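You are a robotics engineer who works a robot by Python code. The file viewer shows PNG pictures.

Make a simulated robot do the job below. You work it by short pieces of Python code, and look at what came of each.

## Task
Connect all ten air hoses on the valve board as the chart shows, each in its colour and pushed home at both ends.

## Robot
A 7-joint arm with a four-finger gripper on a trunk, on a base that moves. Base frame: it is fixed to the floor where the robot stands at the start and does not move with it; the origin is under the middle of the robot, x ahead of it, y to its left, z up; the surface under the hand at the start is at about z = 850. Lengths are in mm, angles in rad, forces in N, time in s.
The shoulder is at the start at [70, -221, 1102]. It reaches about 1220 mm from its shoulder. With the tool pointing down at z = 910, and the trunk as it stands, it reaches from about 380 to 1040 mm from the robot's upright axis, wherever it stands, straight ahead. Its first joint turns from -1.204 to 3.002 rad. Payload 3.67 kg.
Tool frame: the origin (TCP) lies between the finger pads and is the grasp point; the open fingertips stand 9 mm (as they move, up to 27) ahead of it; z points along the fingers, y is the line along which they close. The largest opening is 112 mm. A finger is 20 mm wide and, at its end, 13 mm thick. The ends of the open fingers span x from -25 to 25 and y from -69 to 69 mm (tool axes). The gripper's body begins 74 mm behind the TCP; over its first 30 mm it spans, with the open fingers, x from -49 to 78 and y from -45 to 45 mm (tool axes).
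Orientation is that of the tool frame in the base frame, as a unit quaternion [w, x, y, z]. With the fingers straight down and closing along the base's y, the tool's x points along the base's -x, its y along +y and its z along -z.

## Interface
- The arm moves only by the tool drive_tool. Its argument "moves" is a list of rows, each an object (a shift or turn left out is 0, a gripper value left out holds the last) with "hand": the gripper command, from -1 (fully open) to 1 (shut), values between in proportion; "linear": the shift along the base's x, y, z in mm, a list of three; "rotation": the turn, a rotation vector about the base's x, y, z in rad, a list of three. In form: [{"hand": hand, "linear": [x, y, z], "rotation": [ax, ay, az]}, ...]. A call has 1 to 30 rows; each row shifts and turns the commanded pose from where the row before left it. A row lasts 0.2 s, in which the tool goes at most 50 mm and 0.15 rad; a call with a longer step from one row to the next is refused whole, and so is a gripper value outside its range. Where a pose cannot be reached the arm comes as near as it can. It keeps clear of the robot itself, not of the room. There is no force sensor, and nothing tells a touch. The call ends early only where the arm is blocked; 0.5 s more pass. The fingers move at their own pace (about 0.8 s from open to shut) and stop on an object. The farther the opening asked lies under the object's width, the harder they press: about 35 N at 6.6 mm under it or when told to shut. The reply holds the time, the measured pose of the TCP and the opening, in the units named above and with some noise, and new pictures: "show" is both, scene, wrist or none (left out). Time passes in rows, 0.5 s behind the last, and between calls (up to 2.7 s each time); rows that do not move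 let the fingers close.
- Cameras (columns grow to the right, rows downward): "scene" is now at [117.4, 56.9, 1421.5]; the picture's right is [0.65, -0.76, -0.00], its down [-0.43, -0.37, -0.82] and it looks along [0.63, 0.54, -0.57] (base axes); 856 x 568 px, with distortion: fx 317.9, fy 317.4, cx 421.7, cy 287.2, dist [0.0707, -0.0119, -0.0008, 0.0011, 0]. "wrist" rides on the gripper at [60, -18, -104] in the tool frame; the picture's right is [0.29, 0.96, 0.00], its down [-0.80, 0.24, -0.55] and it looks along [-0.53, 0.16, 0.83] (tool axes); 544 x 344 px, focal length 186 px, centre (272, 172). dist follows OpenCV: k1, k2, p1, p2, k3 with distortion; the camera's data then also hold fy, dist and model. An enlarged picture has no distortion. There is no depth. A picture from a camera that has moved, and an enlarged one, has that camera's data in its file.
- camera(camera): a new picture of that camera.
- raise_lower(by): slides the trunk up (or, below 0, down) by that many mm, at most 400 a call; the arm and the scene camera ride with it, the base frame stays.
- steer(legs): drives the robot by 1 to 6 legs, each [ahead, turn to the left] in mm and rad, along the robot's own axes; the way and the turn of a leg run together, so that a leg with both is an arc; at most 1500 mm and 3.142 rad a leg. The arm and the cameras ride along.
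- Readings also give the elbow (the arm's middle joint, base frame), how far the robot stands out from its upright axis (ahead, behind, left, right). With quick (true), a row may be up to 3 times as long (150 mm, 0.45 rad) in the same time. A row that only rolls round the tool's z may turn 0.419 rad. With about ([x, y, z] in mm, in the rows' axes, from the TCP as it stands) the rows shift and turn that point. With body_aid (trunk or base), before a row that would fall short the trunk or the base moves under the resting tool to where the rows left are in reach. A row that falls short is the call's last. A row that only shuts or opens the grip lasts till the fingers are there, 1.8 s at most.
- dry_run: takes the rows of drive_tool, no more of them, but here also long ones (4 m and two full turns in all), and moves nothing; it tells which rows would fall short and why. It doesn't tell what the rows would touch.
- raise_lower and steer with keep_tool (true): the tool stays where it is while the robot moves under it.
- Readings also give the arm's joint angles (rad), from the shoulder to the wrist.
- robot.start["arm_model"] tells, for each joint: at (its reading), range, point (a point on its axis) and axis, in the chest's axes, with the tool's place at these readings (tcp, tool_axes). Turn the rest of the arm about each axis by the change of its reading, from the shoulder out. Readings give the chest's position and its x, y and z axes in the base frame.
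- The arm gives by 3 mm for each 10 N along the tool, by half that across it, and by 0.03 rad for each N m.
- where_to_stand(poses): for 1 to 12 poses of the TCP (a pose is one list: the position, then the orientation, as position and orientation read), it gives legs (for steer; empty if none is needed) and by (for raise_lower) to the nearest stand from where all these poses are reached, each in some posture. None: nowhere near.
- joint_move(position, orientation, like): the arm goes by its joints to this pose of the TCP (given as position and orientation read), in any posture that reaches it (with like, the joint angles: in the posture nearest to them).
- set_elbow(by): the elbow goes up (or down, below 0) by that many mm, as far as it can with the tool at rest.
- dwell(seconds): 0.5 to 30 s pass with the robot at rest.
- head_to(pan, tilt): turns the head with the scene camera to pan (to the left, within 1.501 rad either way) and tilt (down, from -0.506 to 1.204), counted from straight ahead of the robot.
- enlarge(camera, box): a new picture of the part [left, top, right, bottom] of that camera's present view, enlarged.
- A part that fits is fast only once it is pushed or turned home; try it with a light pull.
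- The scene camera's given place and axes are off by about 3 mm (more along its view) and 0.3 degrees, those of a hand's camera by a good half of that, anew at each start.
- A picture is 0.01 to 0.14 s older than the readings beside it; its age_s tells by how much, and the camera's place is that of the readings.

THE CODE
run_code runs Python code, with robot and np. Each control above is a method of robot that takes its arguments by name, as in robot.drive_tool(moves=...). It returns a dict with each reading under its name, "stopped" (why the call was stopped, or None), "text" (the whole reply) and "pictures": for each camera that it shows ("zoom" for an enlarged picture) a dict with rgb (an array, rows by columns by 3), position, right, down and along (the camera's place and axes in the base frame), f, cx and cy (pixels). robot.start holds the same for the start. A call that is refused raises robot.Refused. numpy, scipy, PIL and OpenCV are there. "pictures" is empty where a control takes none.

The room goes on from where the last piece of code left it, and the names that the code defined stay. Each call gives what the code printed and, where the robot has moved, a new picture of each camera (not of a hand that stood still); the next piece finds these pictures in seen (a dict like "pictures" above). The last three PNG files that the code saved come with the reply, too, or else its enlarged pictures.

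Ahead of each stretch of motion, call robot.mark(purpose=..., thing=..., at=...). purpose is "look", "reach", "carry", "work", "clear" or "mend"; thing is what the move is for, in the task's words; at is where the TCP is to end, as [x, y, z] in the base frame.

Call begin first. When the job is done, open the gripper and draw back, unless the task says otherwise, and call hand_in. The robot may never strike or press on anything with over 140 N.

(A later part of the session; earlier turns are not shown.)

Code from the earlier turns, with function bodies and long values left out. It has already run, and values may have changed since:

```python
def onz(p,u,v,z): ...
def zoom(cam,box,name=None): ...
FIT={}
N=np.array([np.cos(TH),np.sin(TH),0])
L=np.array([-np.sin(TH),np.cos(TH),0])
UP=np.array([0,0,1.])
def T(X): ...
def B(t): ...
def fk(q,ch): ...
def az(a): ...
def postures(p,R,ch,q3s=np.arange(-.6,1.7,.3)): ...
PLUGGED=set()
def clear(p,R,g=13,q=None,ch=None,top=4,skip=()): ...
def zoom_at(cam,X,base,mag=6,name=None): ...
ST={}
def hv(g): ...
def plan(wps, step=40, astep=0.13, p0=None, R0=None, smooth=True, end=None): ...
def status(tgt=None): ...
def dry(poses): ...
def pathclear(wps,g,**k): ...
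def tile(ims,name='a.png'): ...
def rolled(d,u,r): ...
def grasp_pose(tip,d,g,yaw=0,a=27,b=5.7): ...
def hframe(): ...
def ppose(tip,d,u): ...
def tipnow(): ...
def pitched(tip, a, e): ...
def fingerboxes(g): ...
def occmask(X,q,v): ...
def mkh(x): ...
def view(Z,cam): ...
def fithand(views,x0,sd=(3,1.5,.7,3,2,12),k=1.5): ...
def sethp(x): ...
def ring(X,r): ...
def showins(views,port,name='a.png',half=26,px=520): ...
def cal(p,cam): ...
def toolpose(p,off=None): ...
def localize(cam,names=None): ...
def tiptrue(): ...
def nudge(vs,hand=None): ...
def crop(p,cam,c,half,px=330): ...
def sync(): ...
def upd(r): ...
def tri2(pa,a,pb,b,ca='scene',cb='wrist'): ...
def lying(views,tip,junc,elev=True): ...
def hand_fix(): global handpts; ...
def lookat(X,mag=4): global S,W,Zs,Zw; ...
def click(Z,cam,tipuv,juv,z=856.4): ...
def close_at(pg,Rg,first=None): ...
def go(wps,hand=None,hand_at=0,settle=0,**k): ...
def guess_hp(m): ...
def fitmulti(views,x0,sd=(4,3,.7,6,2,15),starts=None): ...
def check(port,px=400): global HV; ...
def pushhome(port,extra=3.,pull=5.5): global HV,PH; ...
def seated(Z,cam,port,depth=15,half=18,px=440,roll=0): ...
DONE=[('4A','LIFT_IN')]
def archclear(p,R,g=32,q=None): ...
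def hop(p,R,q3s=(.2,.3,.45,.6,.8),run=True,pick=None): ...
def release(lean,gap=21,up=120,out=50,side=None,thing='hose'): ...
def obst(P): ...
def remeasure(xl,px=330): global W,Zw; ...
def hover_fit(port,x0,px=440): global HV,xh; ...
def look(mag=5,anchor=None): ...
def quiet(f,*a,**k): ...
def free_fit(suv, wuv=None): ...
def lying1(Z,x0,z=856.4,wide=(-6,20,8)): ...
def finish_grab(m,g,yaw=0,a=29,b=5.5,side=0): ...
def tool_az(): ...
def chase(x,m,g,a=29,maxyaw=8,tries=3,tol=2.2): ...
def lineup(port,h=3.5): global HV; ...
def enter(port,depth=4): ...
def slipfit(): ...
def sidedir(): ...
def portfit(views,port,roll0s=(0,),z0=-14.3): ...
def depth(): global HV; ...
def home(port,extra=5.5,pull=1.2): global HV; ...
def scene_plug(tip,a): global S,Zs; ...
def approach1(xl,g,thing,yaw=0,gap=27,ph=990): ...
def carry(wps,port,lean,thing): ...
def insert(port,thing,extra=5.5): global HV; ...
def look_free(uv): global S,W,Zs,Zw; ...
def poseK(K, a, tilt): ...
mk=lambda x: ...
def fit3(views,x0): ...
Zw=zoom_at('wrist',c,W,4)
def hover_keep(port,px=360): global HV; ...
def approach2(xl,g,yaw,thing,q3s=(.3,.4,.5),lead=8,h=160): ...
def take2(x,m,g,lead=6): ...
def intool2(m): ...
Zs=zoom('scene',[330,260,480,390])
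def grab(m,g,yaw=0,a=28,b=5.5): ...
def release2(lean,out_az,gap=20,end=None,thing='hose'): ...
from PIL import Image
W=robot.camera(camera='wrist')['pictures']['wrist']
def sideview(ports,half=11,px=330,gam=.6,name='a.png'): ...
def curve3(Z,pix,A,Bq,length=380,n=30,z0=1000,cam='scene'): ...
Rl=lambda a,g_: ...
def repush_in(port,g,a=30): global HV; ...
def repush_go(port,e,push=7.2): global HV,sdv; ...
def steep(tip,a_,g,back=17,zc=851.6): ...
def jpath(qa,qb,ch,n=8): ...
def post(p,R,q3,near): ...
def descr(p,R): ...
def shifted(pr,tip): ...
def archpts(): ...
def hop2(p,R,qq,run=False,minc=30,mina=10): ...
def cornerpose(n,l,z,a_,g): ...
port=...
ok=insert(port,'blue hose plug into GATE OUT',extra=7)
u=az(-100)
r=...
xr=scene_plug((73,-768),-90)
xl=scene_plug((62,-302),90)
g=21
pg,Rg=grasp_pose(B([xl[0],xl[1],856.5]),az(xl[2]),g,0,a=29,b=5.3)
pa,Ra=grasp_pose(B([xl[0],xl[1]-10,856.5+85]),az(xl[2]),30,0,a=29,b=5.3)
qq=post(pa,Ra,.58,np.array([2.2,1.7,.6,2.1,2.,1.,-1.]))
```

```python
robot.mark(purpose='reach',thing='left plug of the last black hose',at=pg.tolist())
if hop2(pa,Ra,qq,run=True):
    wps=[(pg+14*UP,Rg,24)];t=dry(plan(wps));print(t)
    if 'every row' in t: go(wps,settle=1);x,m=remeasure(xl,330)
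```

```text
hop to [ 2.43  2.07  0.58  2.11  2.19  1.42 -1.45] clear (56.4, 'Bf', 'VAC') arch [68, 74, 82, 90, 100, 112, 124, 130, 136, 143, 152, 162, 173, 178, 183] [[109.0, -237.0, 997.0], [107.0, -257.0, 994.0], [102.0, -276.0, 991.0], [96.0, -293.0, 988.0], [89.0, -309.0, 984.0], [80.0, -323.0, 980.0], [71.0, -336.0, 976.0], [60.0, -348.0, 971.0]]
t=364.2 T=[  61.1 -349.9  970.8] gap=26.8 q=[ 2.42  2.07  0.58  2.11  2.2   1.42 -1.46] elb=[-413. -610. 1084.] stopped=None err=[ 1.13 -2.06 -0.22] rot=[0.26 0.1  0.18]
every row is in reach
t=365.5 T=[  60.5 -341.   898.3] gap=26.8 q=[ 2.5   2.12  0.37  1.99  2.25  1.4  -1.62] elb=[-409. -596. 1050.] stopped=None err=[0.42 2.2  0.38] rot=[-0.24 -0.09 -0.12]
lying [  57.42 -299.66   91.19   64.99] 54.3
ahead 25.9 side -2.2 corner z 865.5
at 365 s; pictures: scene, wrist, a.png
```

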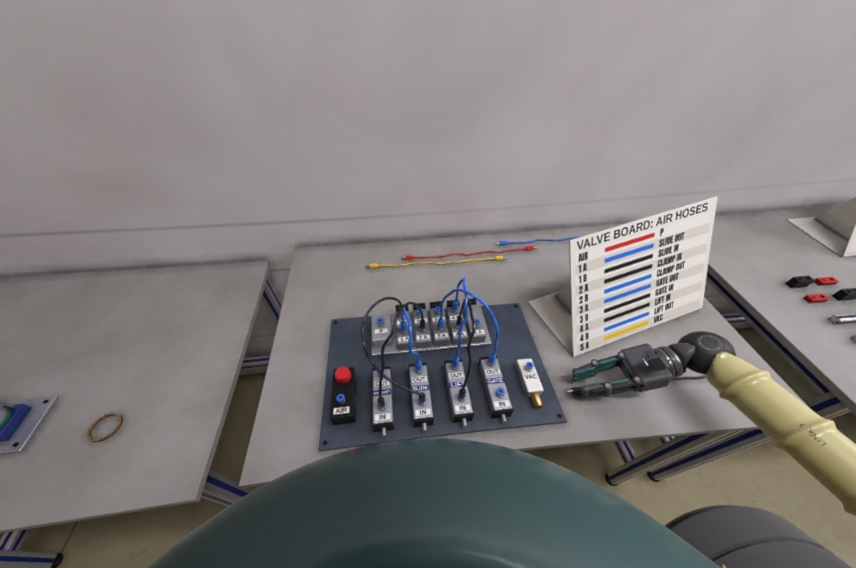

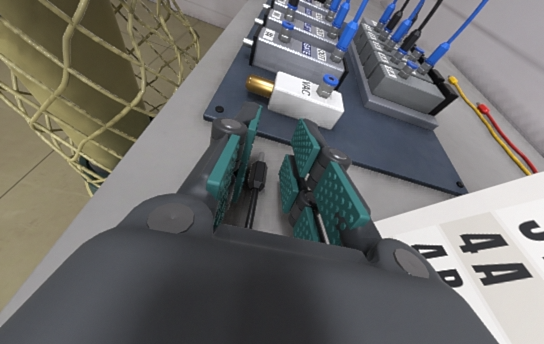

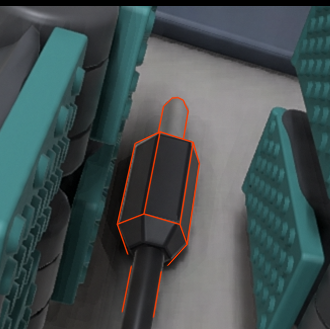

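```python
x0=grab(m,21,0,a=28.5,b=5.4);print(np.array(x0))
wps=[pitched(B([57,-297,900]),91,4)+(22,),pitched(B([70,-250,1050]),88,20),pitched(B([110,-200,1200]),82,35),pitched(B([160,-180,1290]),75,42)]
ps=plan(wps);print(dry(ps))
for p,R in ps[::2]+ps[-1:]:
    print(descr(p,R)[0],T(p-221.5*R[:,2]).round(),[(q.round(2).tolist(),e.round().tolist()) for q,m_,e in postures(p,R,ST['ch'],(.2,.4,.6,.8)) if q[4]>0 and m_>0][:3])
```

```text
t=366.2 T=[  58.1 -345.8  882.8] gap=26.8 q=[ 2.51  2.13  0.35  1.97  2.24  1.4  -1.65] elb=[-415. -591. 1047.] stopped=None err=[-0.21 -2.05 -1.  ] rot=[-0.32 -0.17  0.3 ]
corner z 849.9
t=366.8 T=[  58.4 -344.   885.1] gap=15.3 q=[ 2.5   2.13  0.35  1.98  2.24  1.4  -1.65] elb=[-410. -591. 1045.] stopped=None err=[ 0.04 -0.29  1.32] rot=[-0.14 -0.08 -0.05]
corner z 852.3
[28.87  3.12  0.   21.14  0.    0.  ]
every row is in reach
[57.0, -298.0, 875.0] [  62. -546.  992.] [([2.0, 1.78, 0.6, 2.02, 2.55, 1.12, -1.9], [-351.0, -657.0, 1213.0]), ([1.74, 1.73, 0.8, 2.02, 2.62, 1.08, -1.97], [-332.0, -662.0, 1243.0])]
[59.0, -289.0, 925.0] [  61. -526. 1063.] [([2.26, 1.96, 0.6, 2.12, 2.29, 1.26, -1.56], [-402.0, -632.0, 1140.0]), ([1.94, 1.84, 0.8, 2.12, 2.42, 1.13, -1.69], [-378.0, -652.0, 1213.0])]
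[65.0, -268.0, 992.0] [  62. -485. 1159.] [([2.61, 2.15, 0.6, 2.26, 2.07, 1.49, -1.15], [-390.0, -591.0, 1033.0]), ([2.21, 1.93, 0.8, 2.26, 2.22, 1.24, -1.31], [-394.0, -639.0, 1162.0])]
[73.0, -247.0, 1060.0] [  65. -442. 1252.] [([2.79, 2.09, 0.6, 2.36, 2.04, 1.55, -0.89], [-336.0, -606.0, 1041.0]), ([2.44, 1.92, 0.8, 2.36, 2.13, 1.34, -1.01], [-360.0, -642.0, 1145.0])]
[91.0, -224.0, 1126.0] [  76. -395. 1340.] [([2.85, 1.84, 0.6, 2.39, 2.1, 1.43, -0.72], [-287.0, -652.0, 1155.0]), ([2.6, 1.77, 0.8, 2.39, 2.14, 1.35, -0.77], [-300.0, -660.0, 1198.0])]
[108.0, -202.0, 1193.0] [  89. -346. 1425.] [([2.92, 1.56, 0.6, 2.38, 2.19, 1.32, -0.6], [-248.0, -665.0, 1295.0]), ([2.72, 1.56, 0.8, 2.38, 2.19, 1.32, -0.6], [-247.0, -665.0, 1294.0])]
[142.0, -187.0, 1258.0] [ 116. -308. 1502.] [([2.96, 1.3, 0.6, 2.29, 2.3, 1.24, -0.54], [-224.0, -641.0, 1429.0]), ([2.79, 1.35, 0.8, 2.29, 2.26, 1.3, -0.49], [-210.0, -647.0, 1400.0])]
[160.0, -180.0, 1290.0] [ 131. -289. 1539.] [([2.82, 1.25, 0.8, 2.24, 2.3, 1.29, -0.45], [-197.0, -630.0, 1451.0])]
at 367 s; pictures: scene, wrist
```

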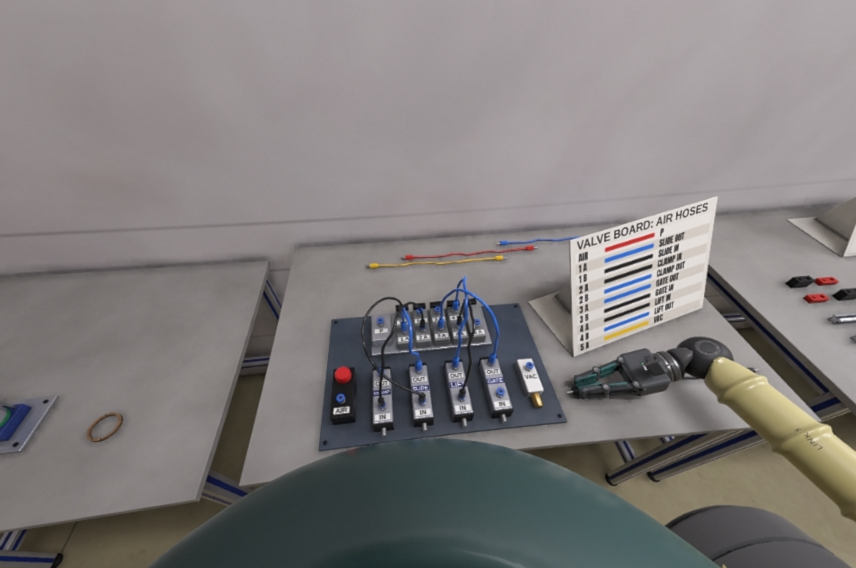

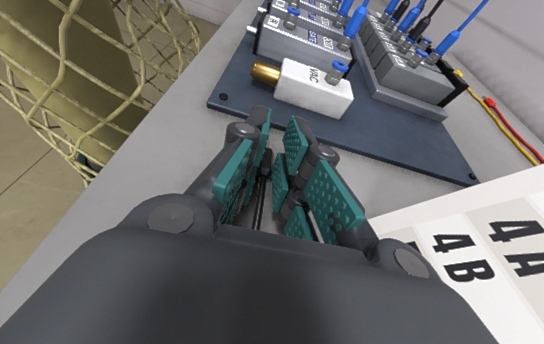

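```python
port='3B';lean=15
wps=[pitched(B([57,-297,900]),91,4)+(22,),pitched(B([65,-250,1050]),89,18),pitched(B([80,-200,1190]),85,32),pitched(B([100,-175,1270]),80,38)+(30,)]
robot.mark(purpose='carry',thing='black hose to 3B',at=ppose(FIT[port]-15*UP,-UP,az(lean))[0].tolist())
ps=plan(wps);print([archclear(p,R,15) for p,R in ps]);t=dry(ps);print(t)
if 'every row' in t: go(wps,settle=1)
```

```text
[182, 178, 168, 156, 144, 137, 136, 139, 149, 163, 180, 195, 212, 229]
every row is in reach
t=370.4 T=[  96.9 -190.7 1320.7] gap=15.3 q=[ 2.62  1.43  1.07  2.36  2.29  1.35 -0.43] elb=[-214. -655. 1363.] stopped=None err=[-0.24  0.73  0.02] rot=[ 0.2   0.1  -0.13]
at 371 s; pictures: scene, wrist
```

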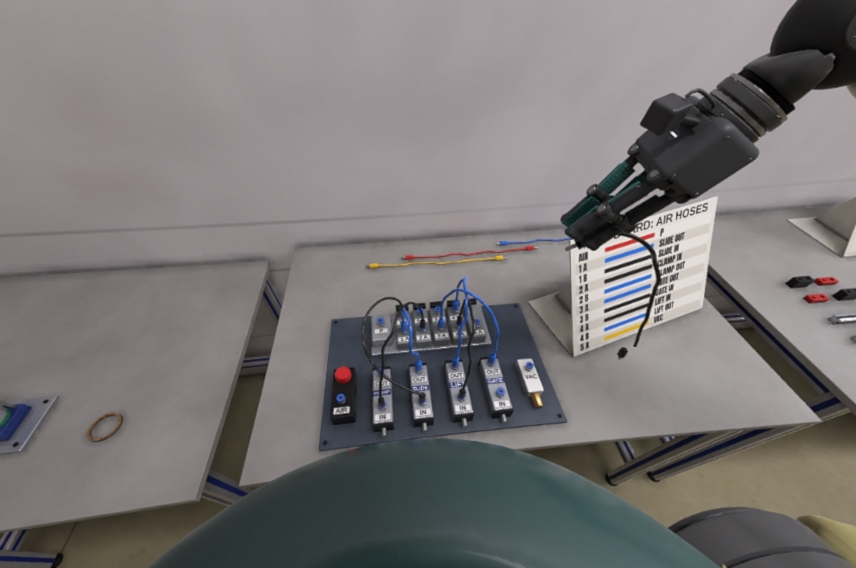

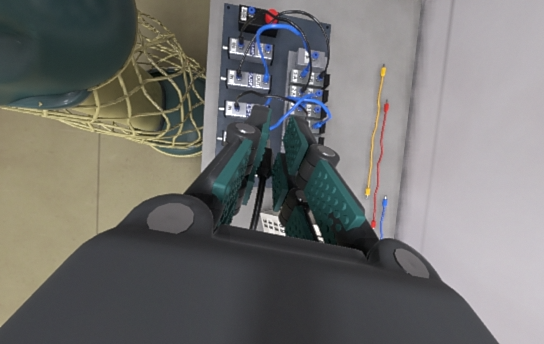

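```python
ims=[]
for i in range(3):
    Z=zoom('scene',[540,200,720,380]);ims.append(Image.fromarray(Z['rgb']).resize((500,500)))
tile(ims);S=robot.camera(camera='scene')['pictures']['scene'];q=cal(S,'scene')
for z in (860,900,950,1000,1050): print(z,T(onz(q,622,353,z)).round())
print([ (z,T(onz(q,657,275,z)).round().tolist()) for z in (1150,1200,1250,1290)])
```

```text
860 [ 137. -473.  860.]
900 [ 117. -443.  900.]
950 [  93. -405.  950.]
1000 [  68. -367. 1000.]
1050 [  44. -329. 1050.]
[(1150, [137.0, -394.0, 1150.0]), (1200, [96.0, -340.0, 1200.0]), (1250, [55.0, -285.0, 1250.0]), (1290, [22.0, -242.0, 1290.0])]
at 376 s; pictures: a.png
```

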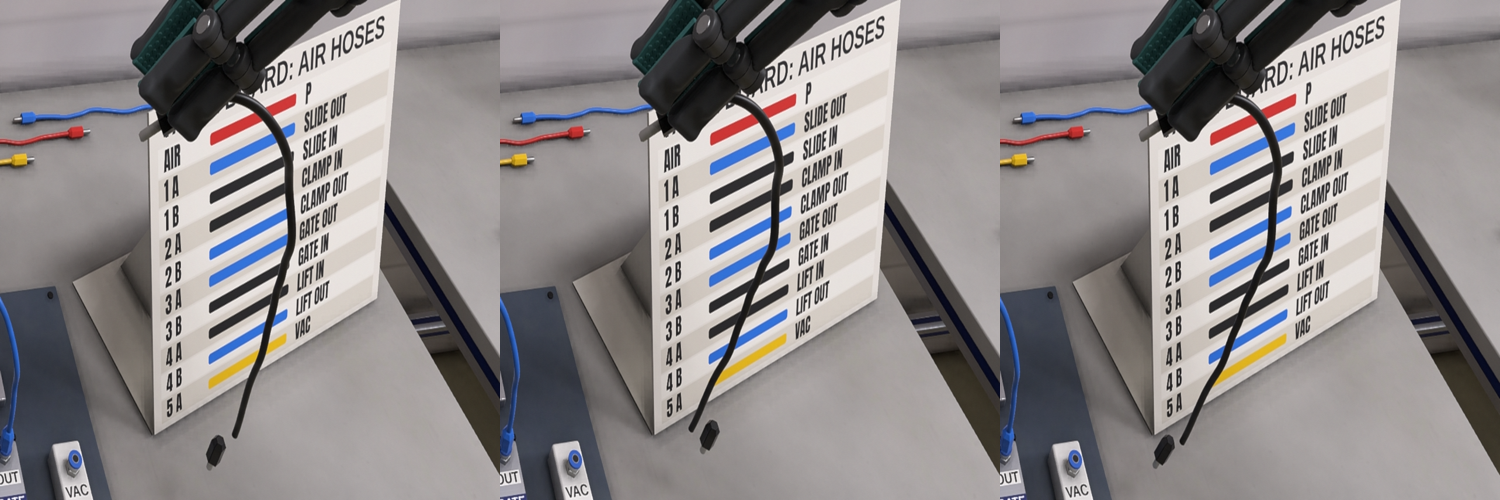

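```python
wps=[pitched(B([115,-140,1272]),80,38)+(20,),pitched(B([190,-85,1275]),80,38)+(32,),pitched(B([390,-85,1275]),80,38)+(40,),pitched(B([470,-150,1255]),80,38)+(36,),pitched(B([492,-235,1215]),80,38)+(26,),pitched(B([495,-250,1185]),80,39)+(16,)]
ps=plan(wps);print(len(ps),[archclear(p,R,15) for p,R in ps[::2]]);t=dry(ps);print(t)
for p,R in ps[::4]+ps[-1:]:
    print(descr(p,R)[0],[(q.round(2).tolist(),clear(p,R,15,q,ST['ch'],top=1)[0]) for q,m_,e in postures(p,R,ST['ch'],(.6,1.1)) if q[4]>0])
if 'every row' in t: go(wps,settle=1)
```

```text
19 [221, 208, 201, 210, 231, 260, 293, 304, 319, 312]
every row is in reach
[108.0, -156.0, 1271.0] [([3.02, 1.29, 0.6, 2.35, 2.37, 1.21, -0.52], (277.6, 'A', 'chart')), ([2.58, 1.38, 1.1, 2.35, 2.29, 1.32, -0.42], (277.6, 'A', 'chart'))]
[193.0, -85.0, 1275.0] [([2.86, 0.94, 0.6, 2.22, 2.52, 0.95, -0.67], (281.5, 'A', 'chart')), ([2.47, 1.12, 1.1, 2.22, 2.28, 1.14, -0.42], (281.5, 'A', 'chart'))]
[349.0, -85.0, 1275.0] [([2.65, 0.73, 0.6, 1.88, 2.69, 0.94, -0.93], (272.8, 'A', 'chart')), ([2.31, 0.93, 1.1, 1.88, 2.32, 1.14, -0.63], (272.8, 'A', 'chart'))]
[468.0, -149.0, 1255.0] [([2.46, 0.67, 0.6, 1.55, 2.75, 1.06, -1.14], (254.3, 'A', 'chart')), ([2.18, 0.85, 1.1, 1.55, 2.36, 1.22, -0.87], (254.3, 'A', 'chart'))]
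[492.0, -236.0, 1213.0] [([2.38, 0.75, 0.6, 1.45, 2.7, 1.12, -1.24], (206.9, 'A', 'chart')), ([2.11, 0.92, 1.1, 1.45, 2.34, 1.28, -1.01], (206.9, 'A', 'chart'))]
[495.0, -250.0, 1185.0] [([2.35, 0.77, 0.6, 1.45, 2.67, 1.11, -1.26], (191.1, 'A', 'chart')), ([2.07, 0.93, 1.1, 1.45, 2.31, 1.27, -1.03], (191.1, 'A', 'chart'))]
t=384.0 T=[ 491.5 -267.4 1236.1] gap=15.3 q=[ 2.1   0.92  1.05  1.46  2.33  1.25 -1.04] elb=[  22. -545. 1434.] stopped=None err=[-0.75 -1.82  0.11] rot=[-0.22 -0.09  0.03]
at 385 s; pictures: scene, wrist
```

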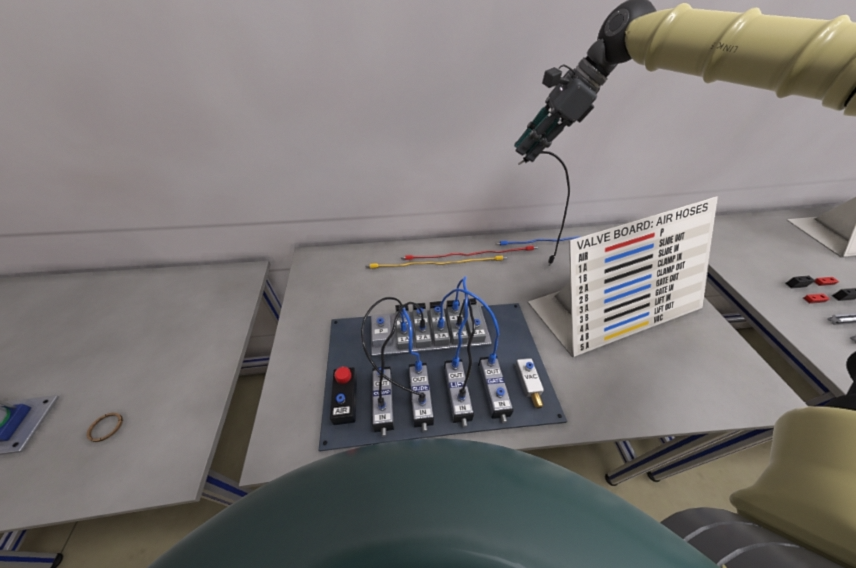

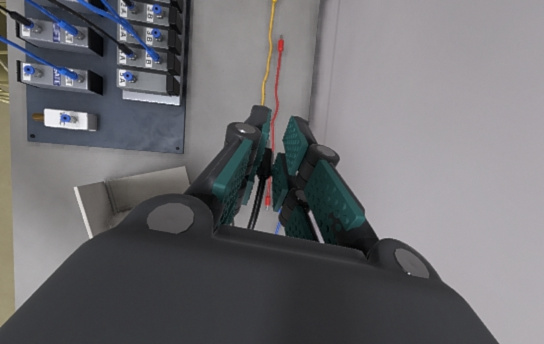

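```python
ims=[]
for i in range(2):
    Z=zoom('scene',[490,200,610,320]);ims.append(Image.fromarray(Z['rgb']).resize((500,500)))
tile(ims);q=cal(Z,'scene');print(Z['rgb'].shape)
S=robot.camera(camera='scene')['pictures']['scene'];q=cal(S,'scene')
for z in (850,870,890,910): print(z,T(onz(q,549,266,z)).round())
```

```text
(569, 856, 3)
850 [ 459. -420.  850.]
870 [ 441. -406.  870.]
890 [ 422. -393.  890.]
910 [ 404. -379.  910.]
at 386 s; pictures: a.png
```

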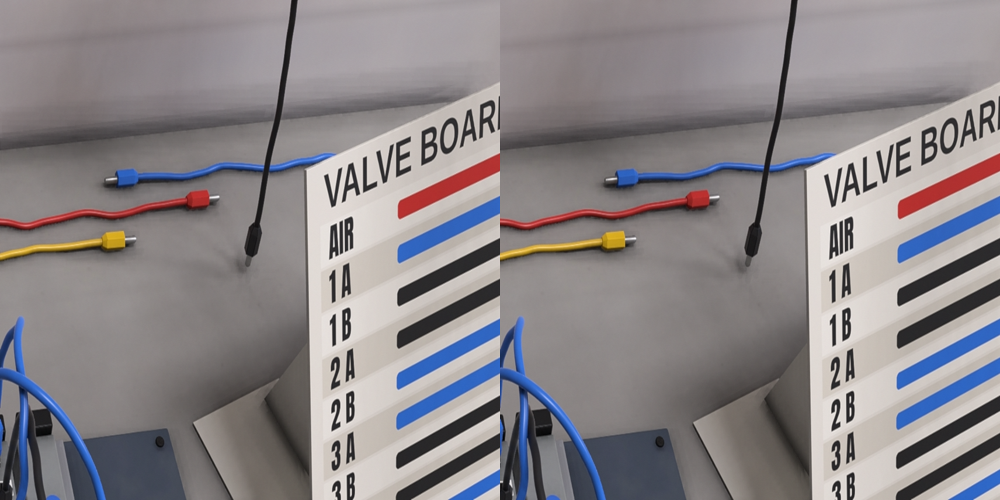

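```python
wps=[pitched(B([485,-195,1172]),80,40)+(24,),pitched(B([455,-115,1112]),74,48)+(34,),pitched(B([410,-48,1040]),55,62)+(36,),pitched(B([360,-15,985]),32,80)+(30,)]
w_end=[ppose(FIT[port]+32*UP+22*N+4*L,-UP,az(lean+3)),ppose(FIT[port]+13*UP,-UP,az(lean))+(20,)]
ps=plan(wps+w_end);print(len(ps),[archclear(p,R,15) for p,R in ps]);t=dry(ps);print(t)
for p,R in ps[::3]+ps[-1:]:
    print(descr(p,R)[0],[(q.round(2).tolist(),clear(p,R,15,q,ST['ch'],top=1)[0]) for q,m_,e in postures(p,R,ST['ch'],(.6,1.1)) if q[4]>0])
for l_ in (0,10,15,20,30):
    p,R=ppose(FIT[port]-15*UP,-UP,az(l_));print(l_,clear(p,R,15,top=3),archclear(p,R,15))
if 'every row' in t:
    go(wps,settle=1);Z1=zoom('scene',[400,215,600,365],'a.png')
```

```text
17 [296, 281, 260, 233, 208, 183, 157, 135, 118, 108, 102, 98, 95, 74, 50, 35, 26]
every row is in reach
[491.0, -230.0, 1180.0] [([2.35, 0.75, 0.6, 1.49, 2.66, 1.07, -1.23], (190.7, 'A', 'chart')), ([2.07, 0.92, 1.1, 1.49, 2.3, 1.24, -1.0], (190.7, 'A', 'chart'))]
[472.0, -160.0, 1146.0] [([2.35, 0.68, 0.6, 1.62, 2.58, 0.94, -1.04], (194.1, 'knuck', 'chart')), ([2.06, 0.87, 1.1, 1.62, 2.19, 1.15, -0.78], (194.1, 'knuck', 'chart'))]
[440.0, -92.0, 1086.0] [([2.34, 0.55, 0.6, 1.75, 2.38, 0.82, -0.59], (204.9, 'A', '4B')), ([2.02, 0.77, 1.1, 1.75, 1.97, 1.12, -0.34], (204.9, 'A', '4B'))]
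[399.0, -41.0, 1027.0] [([2.28, 0.37, 0.6, 1.79, 2.26, 0.86, -0.05], (141.2, 'A', '4B')), ([1.96, 0.62, 1.1, 1.79, 1.84, 1.23, 0.17], (141.2, 'A', '4B'))]
[362.0, -16.0, 987.0] [([2.21, 0.23, 0.6, 1.72, 2.34, 1.02, 0.26], (105.2, 'A', '1B')), ([1.88, 0.5, 1.1, 1.72, 1.9, 1.39, 0.5], (105.2, 'A', '1B'))]
[294.0, -30.0, 945.0] [([2.13, 0.27, 0.6, 1.76, 2.4, 1.1, 0.51], (36.0, 'A', '4B')), ([1.8, 0.54, 1.1, 1.76, 1.99, 1.45, 0.77], (36.0, 'A', '4B'))]
[279.0, -32.0, 932.0] [([2.12, 0.29, 0.6, 1.79, 2.37, 1.07, 0.56], (21.6, 'A', '4B')), ([1.79, 0.56, 1.1, 1.79, 1.97, 1.43, 0.82], (21.6, 'A', '4B'))]
0 [(7.5, 'Bf', 'sol'), (9.5, 'A', '3B'), (16.6, 'A', '4B')] 21
10 [(6.1, 'Bf', 'sol'), (9.5, 'A', '3B'), (16.3, 'A', '4B')] 27
15 [(5.1, 'Bf', 'sol'), (9.5, 'A', '3B'), (16.1, 'A', 'sol')] 28
20 [(5.0, 'Bf', 'sol'), (9.5, 'A', '3B'), (15.3, 'A', '2B')] 28
30 [(5.0, 'Bf', 'sol'), (9.5, 'A', '3B'), (10.9, 'Bf', '2B')] 30
t=389.1 T=[ 379.3   -1.7 1032.5] gap=15.3 q=[2.14 0.3  0.7  1.72 2.23 1.09 0.35] elb=[ 163. -283. 1528.] stopped=None err=[ 1.09  1.88 -1.38] rot=[-0.02  0.08  0.02]
at 389 s; pictures: scene, wrist, a.png
```

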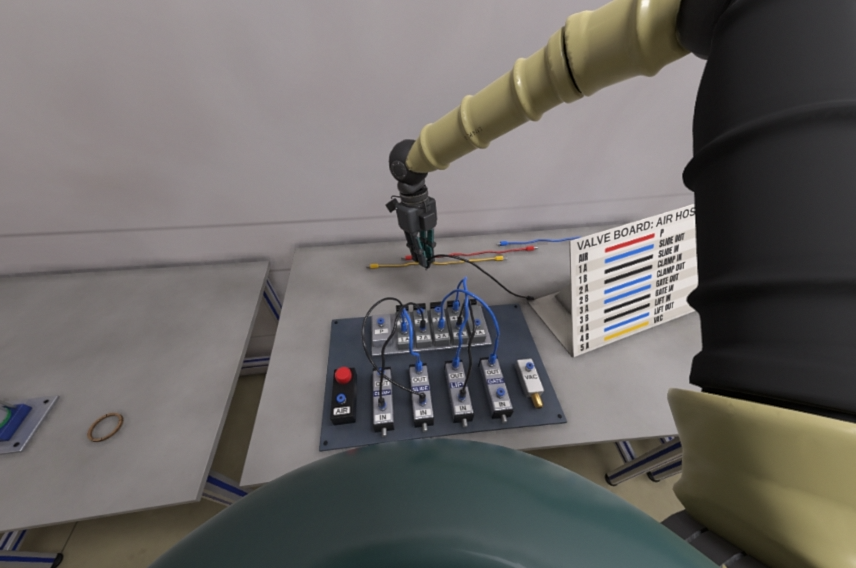

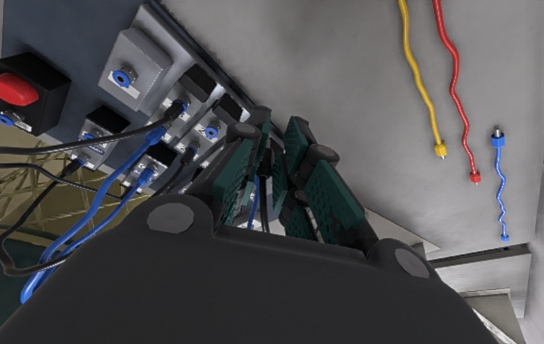

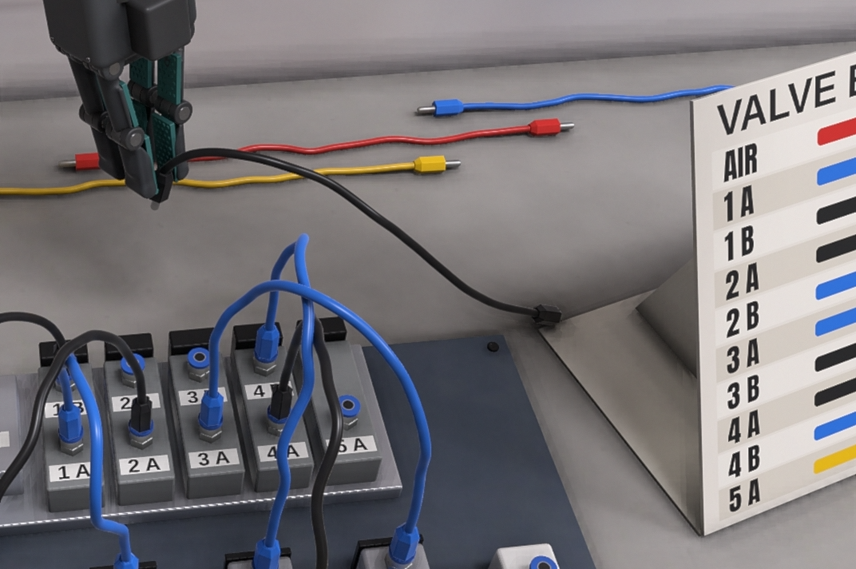

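```python
lean=27
wps=[ppose(FIT[port]+36*UP+28*N+4*L,-UP,az(lean+2))+(30,),ppose(FIT[port]+13*UP,-UP,az(lean))+(20,)]
if carry(wps,port,lean,'black hose to 3B'):
    hover_fit(port,x0);Z1=zoom('scene',[400,215,600,365],'b.png')
```

```text
path (22.9, 'A', '4B') 4 arch [72, 37]
every row is in reach
t=390.7 T=[305.2 -16.3 976.3] gap=15.3 q=[2.1  0.28 0.64 1.8  2.28 1.11 0.46] elb=[ 174. -270. 1509.] stopped=None err=[-0.43  2.47 -0.27] rot=[ 0.22 -0.03 -0.01]
  fit [30.59  3.99 -0.09 23.6  -2.    3.37] 94.5
  fit [26.15  0.4   0.12 15.58  5.07 -1.95] 76.2
  fit [33.54  0.86  0.42 23.05 -1.89  2.68] 74.4
  fit [32.85  5.38  0.32 23.29 -0.61 -4.27] 70.1
tip rel [ 1.36  4.27 11.02] [ 0.02  0.05 -1.  ]
at 391 s; pictures: scene, wrist, a.png, b.png
```

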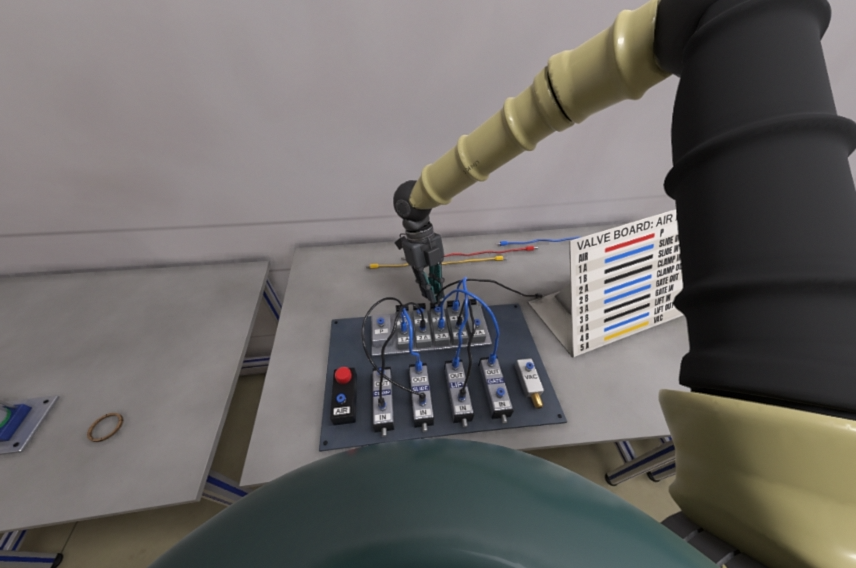

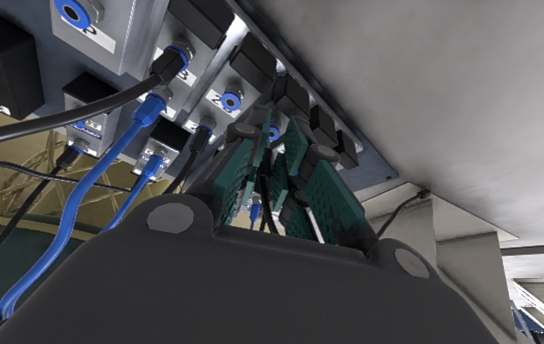

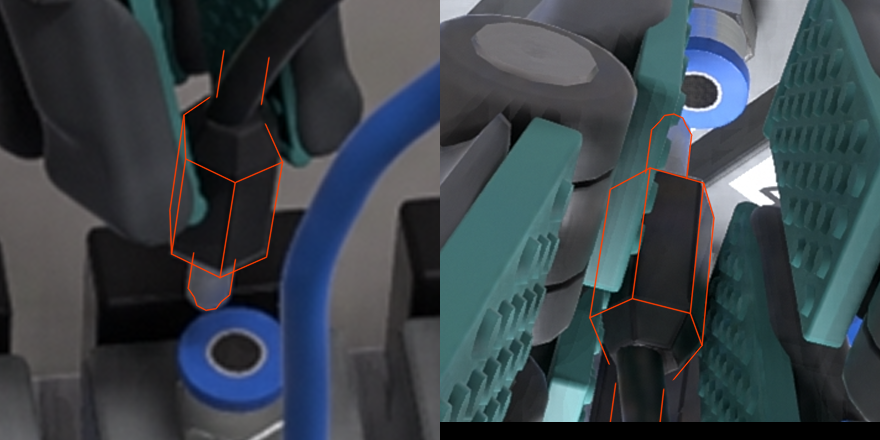

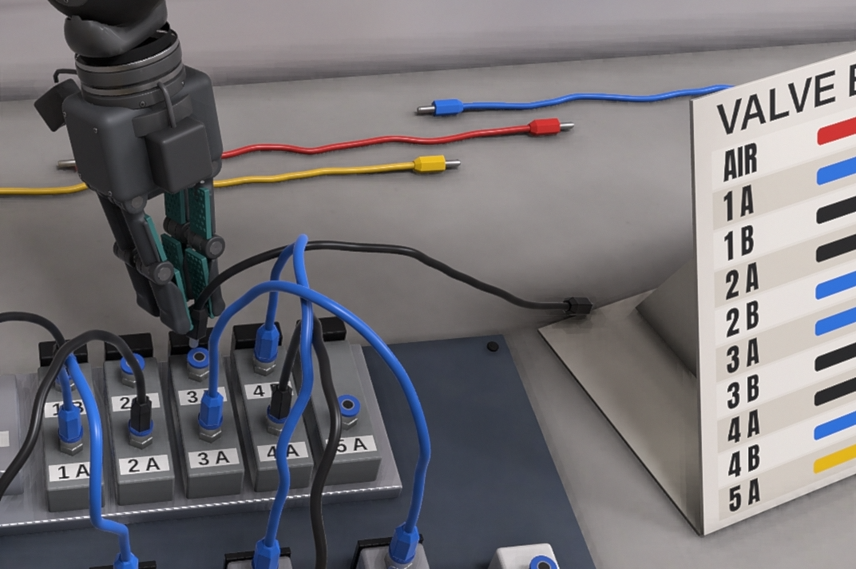

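```python
ok=insert(port,'black hose plug into 3B',extra=7);print(ok);sideview([port,'1B','2A','1A'],name='b.png')
```

```text
clear [(4.1, 'Bf', 'sol'), (9.8, 'A', '3B'), (12.3, 'Bf', '2B')]
lined up [-0.22 -1.33  2.78]
entered: tip rel [ 0.36 -0.14 -2.65] slip [ 0.4  -0.14 -0.1  -0.31  0.26  0.52]
pushed: tip rel [  0.18  -0.02 -14.91] over 7.1
light pull: tip rel [  0.27   0.03 -14.94] rose -0.03
True
3B dist 161 elev 38.3
1B dist 143 elev 44.3
2A dist 183 elev 33.0
1A dist 182 elev 33.4
at 395 s; pictures: scene, wrist, a.png, b.png
```

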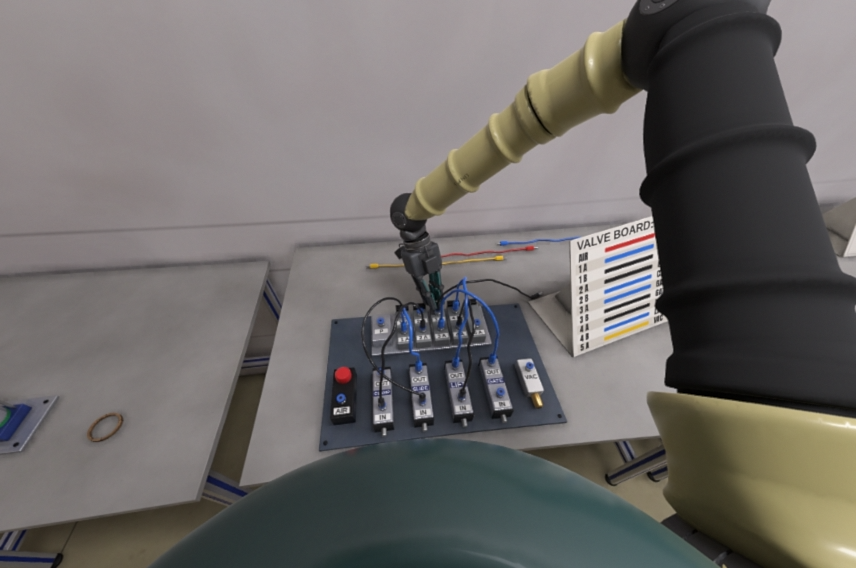

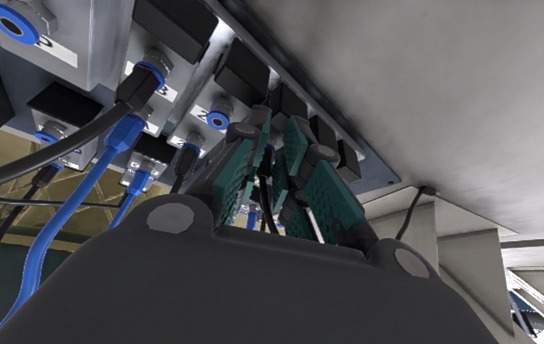

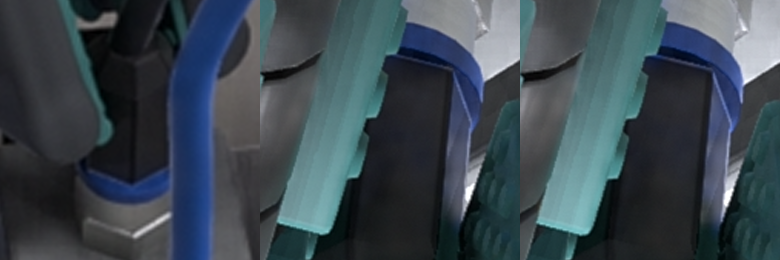

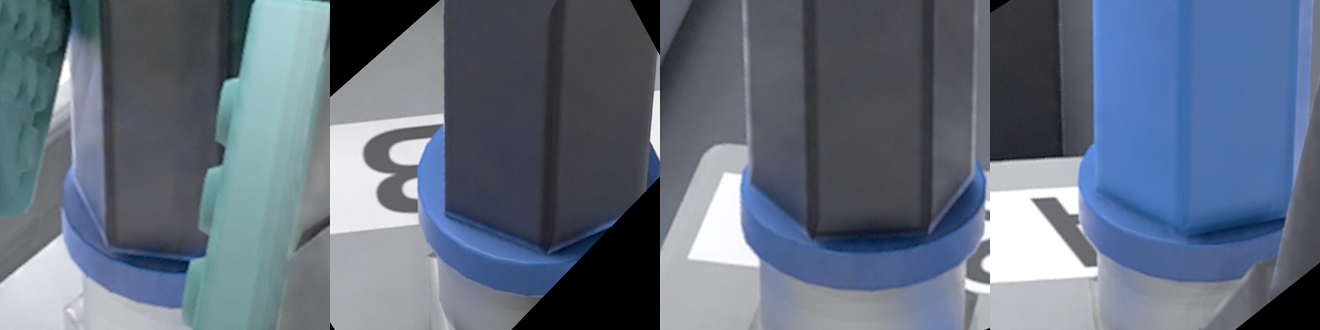

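```python
PLUGGED.add('3B');u=az(20)
robot.mark(purpose='clear',thing='black hose in 3B',at=B([440,-30,1060]).tolist())
mv=[{'hand':hv(21)},{'linear':(14*UP+6*u).tolist()},{'linear':(24*UP+26*u).tolist(),'hand':hv(28)},{'linear':(24*UP+42*az(0)).tolist()},{'linear':(24*UP+40*az(-35)).tolist(),'rotation':(-.14*UP).tolist()},{'linear':(22*UP+42*az(-60)).tolist(),'rotation':(-.14*UP).tolist()}]
r=robot.drive_tool(moves=mv);upd(r);status();look_free((538,295));Z1=zoom('scene',[430,240,590,360],'b.png')
```

```text
t=397.2 T=[ 432.5  -68.3 1059.3] gap=27.6 q=[2.09 0.3  0.65 1.45 2.44 1.38 0.43] elb=[ 175. -282. 1503.] stopped=None
[ 342.99 -339.68  857.  ]
at 397 s; pictures: scene, wrist, a.png, b.png
```

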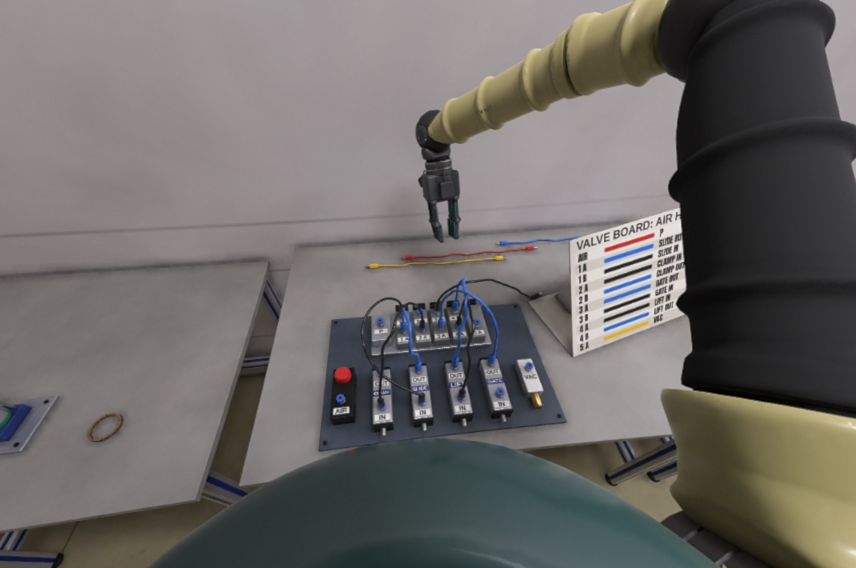

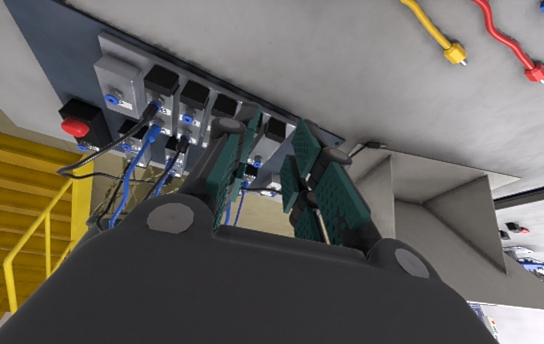

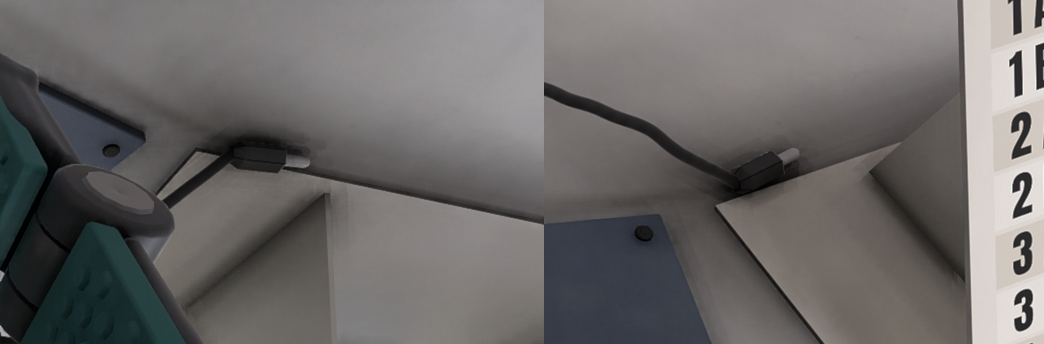

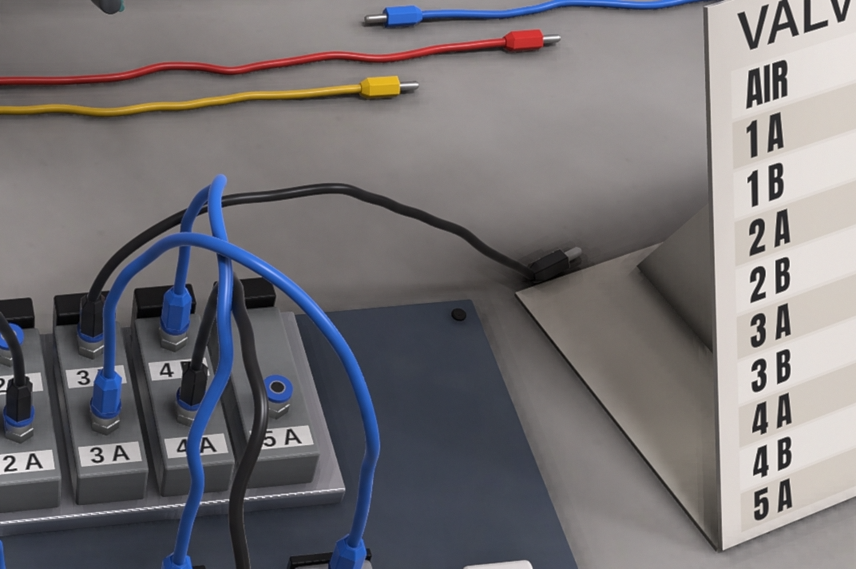

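```python
xf=free_fit([(799,152),(737,186)],[(310,163),(231,155)])
S2=lambda u,v:(u-544+200,v+110)
for nm,s,w in [('foot corner',(717,206),(196,152)),('strut foot',(869,171),(328,194)),('board corner',(661,215),(145,134))]:
    X,e=tri2(Zs,S2(*s),Zw,w);print(nm,T(X),e)
q=cal(Zs,'scene');print(T(onz(q,*S2(895,144),853)),T(onz(q,*S2(717,206),853)))
Zc=zoom_at('wrist',B([330,-315,853]),W,10);Zd=zoom_at('scene',B([330,-315,853]),S,14)
tile([Image.fromarray((255*(Zc['rgb']/255)**.7).astype(np.uint8)).resize((816,516)),Image.fromarray((255*(Zd['rgb']/255)**.7).astype(np.uint8)).resize((776,516))])
```

```text
[ 353.02 -354.75  855.59] 0.5 [ 336.18 -317.55  854.8 ] 0.7
plug [ 352.75 -352.93  856.47  -65.29    2.53  -15.47] 124.6
foot corner [ 326.72 -304.45  852.19] 0.2
strut foot [ 339.93 -386.88  852.91] 1.1
board corner [ 323.2  -274.07  852.63] 1.2
[ 354.34 -405.24  853.  ] [ 326.   -303.86  853.  ]
at 397 s; pictures: b.png, a.png
```

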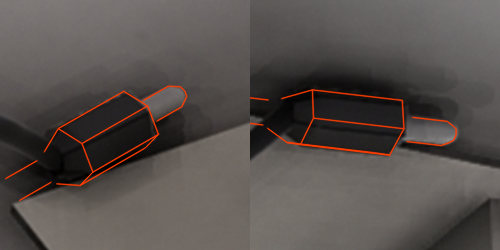

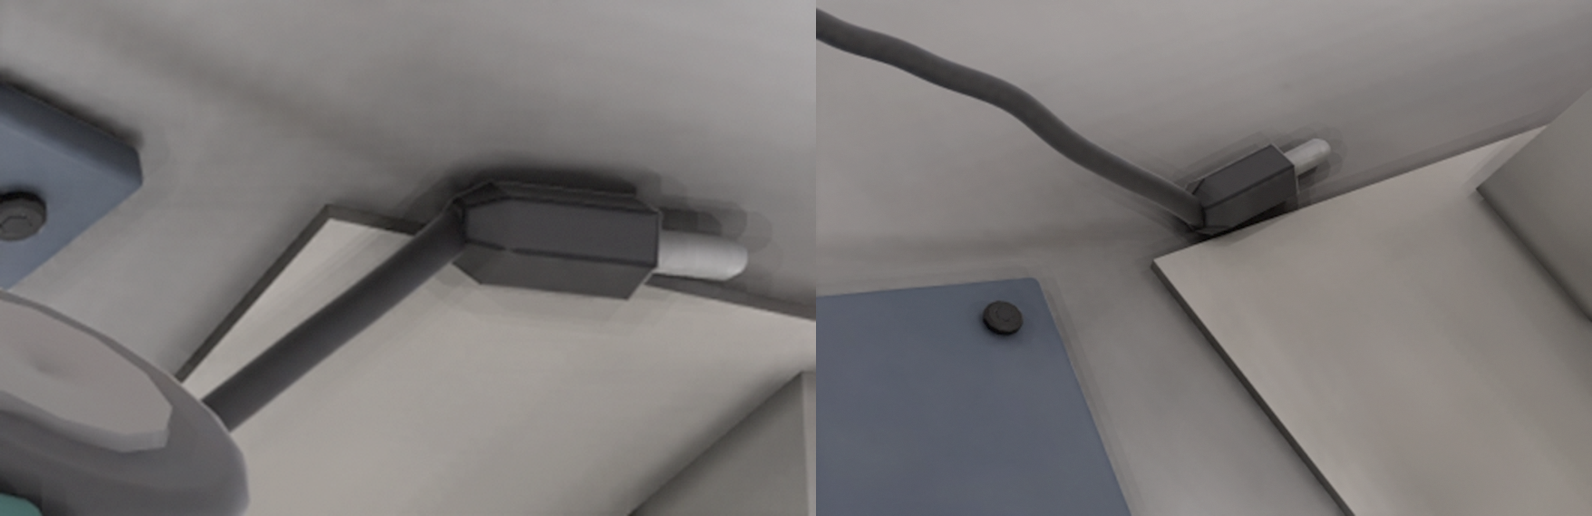

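```python
xl=[xf[0],xf[1],xf[3]];g=39;yaw=-11;d=az(xl[2])
pg,Rg=grasp_pose(B([xl[0],xl[1],856.5]),d,g,yaw,a=29,b=3)
q=post(pg,Rg,.3,np.array([2,.4,.3,1.9,1.2,1.1,2.7]));print(q.round(2),clear(pg,Rg,27,q,ST['ch'],top=4,skip=('foot','table')),archclear(pg,Rg,27,q))
pa,Ra=grasp_pose(B([xl[0]+45,xl[1]+25,856.5+150]),d,g+6,yaw,a=29,b=3)
qq=post(pa,Ra,.3,q)
robot.mark(purpose='reach',thing='free plug of the black hose from 3B',at=pg.tolist())
if hop2(pa,Ra,qq,run=True,minc=36):
    wps=[(pg+60*UP+18*d+6*N,Rg),(pg+12*UP+8*d,Rg,20)];print(pathclear(wps,28,skip=('table','foot')))
    t=dry(plan(wps));print(t)
    if 'every row' in t:
        go(wps,settle=1);print(clear(ST['p'],ST['R'],28,ST['q'],ST['ch'],top=3,skip=('table','foot','board')));x,m=remeasure(xl,400);print(tool_az(),intool2(m))
```

```text
[2.02 0.37 0.3  1.94 1.23 1.25 2.86] [(33.3, 'knuck', 'board'), (35.2, 'A', 'board'), (51.1, 'wrist', 'sol'), (51.4, 'body', 'sol')] 30
hop to [2.3  0.35 0.3  1.93 1.5  1.16 2.57] clear (38.7, 'body', 'chart') arch [119, 115, 114, 118, 126, 136, 140, 137, 136, 134, 133, 132, 130, 129, 125] [[430.0, -68.0, 1059.0], [424.0, -109.0, 1048.0], [419.0, -148.0, 1040.0], [413.0, -186.0, 1036.0], [408.0, -220.0, 1035.0], [401.0, -251.0, 1036.0], [394.0, -278.0, 1037.0], [385.0, -301.0, 1040.0]]
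t=401.0 T=[ 386.6 -301.4 1041. ] gap=27.6 q=[2.3  0.35 0.3  1.93 1.51 1.16 2.56] elb=[ 115. -320. 1581.] stopped=None err=[ 1.21 -0.67  1.24] rot=[ 0.13  0.27 -0.04]
(30.5, 'body', 'chart')
every row is in reach
t=402.7 T=[ 341.1 -327.8  900.9] gap=27.6 q=[2.06 0.3  0.22 1.95 1.28 1.17 2.88] elb=[ 181. -295. 1488.] stopped=None err=[-1.75  1.44 -0.59] rot=[-0.18 -0.09  0.01]
[(57.3, 'body', 'chart'), (62.1, 'cam', 'chart'), (62.7, 'body', 'sol')]
lying [ 359.43 -364.73  -59.52    2.56] 53.6
ahead 36.5 side -1.2 corner z 864.9
-76.24329229265872 {'tip': [35.4, -9.0], 'front': [21.0, -4.7], 'rear': [0.9, 1.4], 'junc': [-4.9, 3.1]}
at 403 s; pictures: scene, wrist, a.png
```

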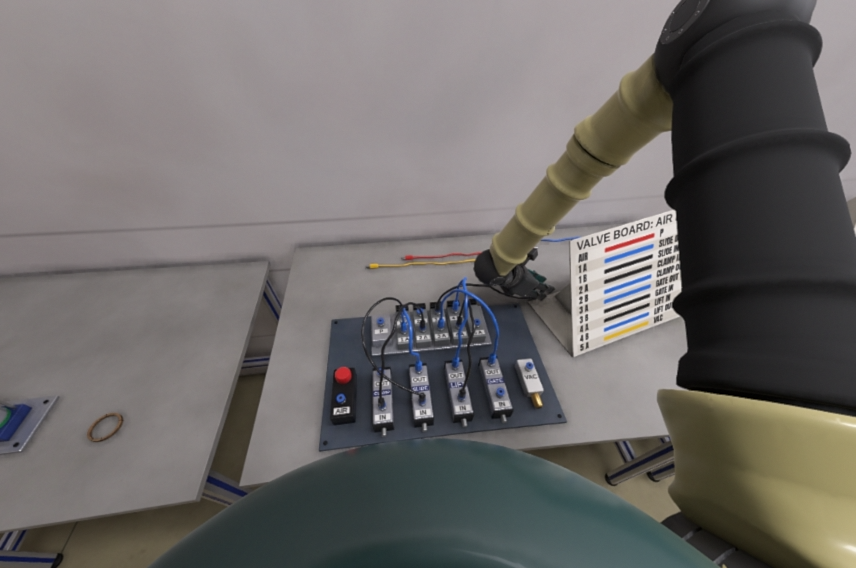

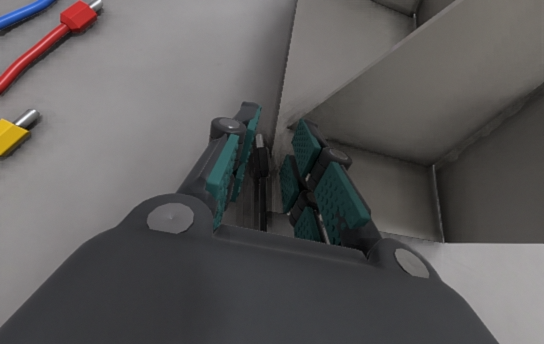

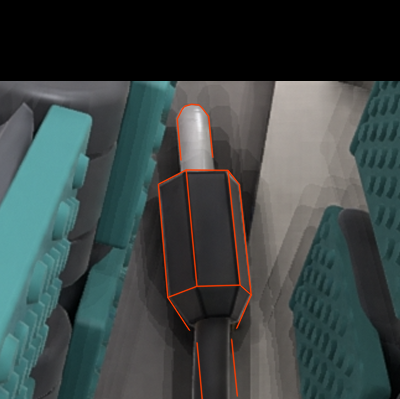

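```python
pg,Rg=grasp_pose(m[0],m[1],g,-9,a=24,b=2.6)
go([(pg,Rg,8)],settle=1);x,m=remeasure(x,400);print(tool_az(),intool2(m));print('Bf right corner',T(ST['p']+ST['R']@np.array([25,27,26.3])),T(ST['p']+ST['R']@np.array([25,-27,26.3])))
```

```text
t=403.7 T=[ 345.9 -338.6  890.4] gap=27.6 q=[2.06 0.31 0.18 1.98 1.13 1.11 2.88] elb=[ 175. -306. 1481.] stopped=None err=[0.34 1.05 0.65] rot=[0.29 0.03 0.06]
lying [ 362.51 -367.69  -55.05    1.24] 60.3
ahead 28.9 side 1.5 corner z 854.4
-68.38987753029146 {'tip': [28.6, -4.7], 'front': [14.0, -1.3], 'rear': [-6.4, 3.6], 'junc': [-12.3, 5.0]}
Bf right corner [ 334.04 -382.2   893.09] [ 384.27 -362.37  893.17]
at 404 s; pictures: scene, wrist, a.png
```

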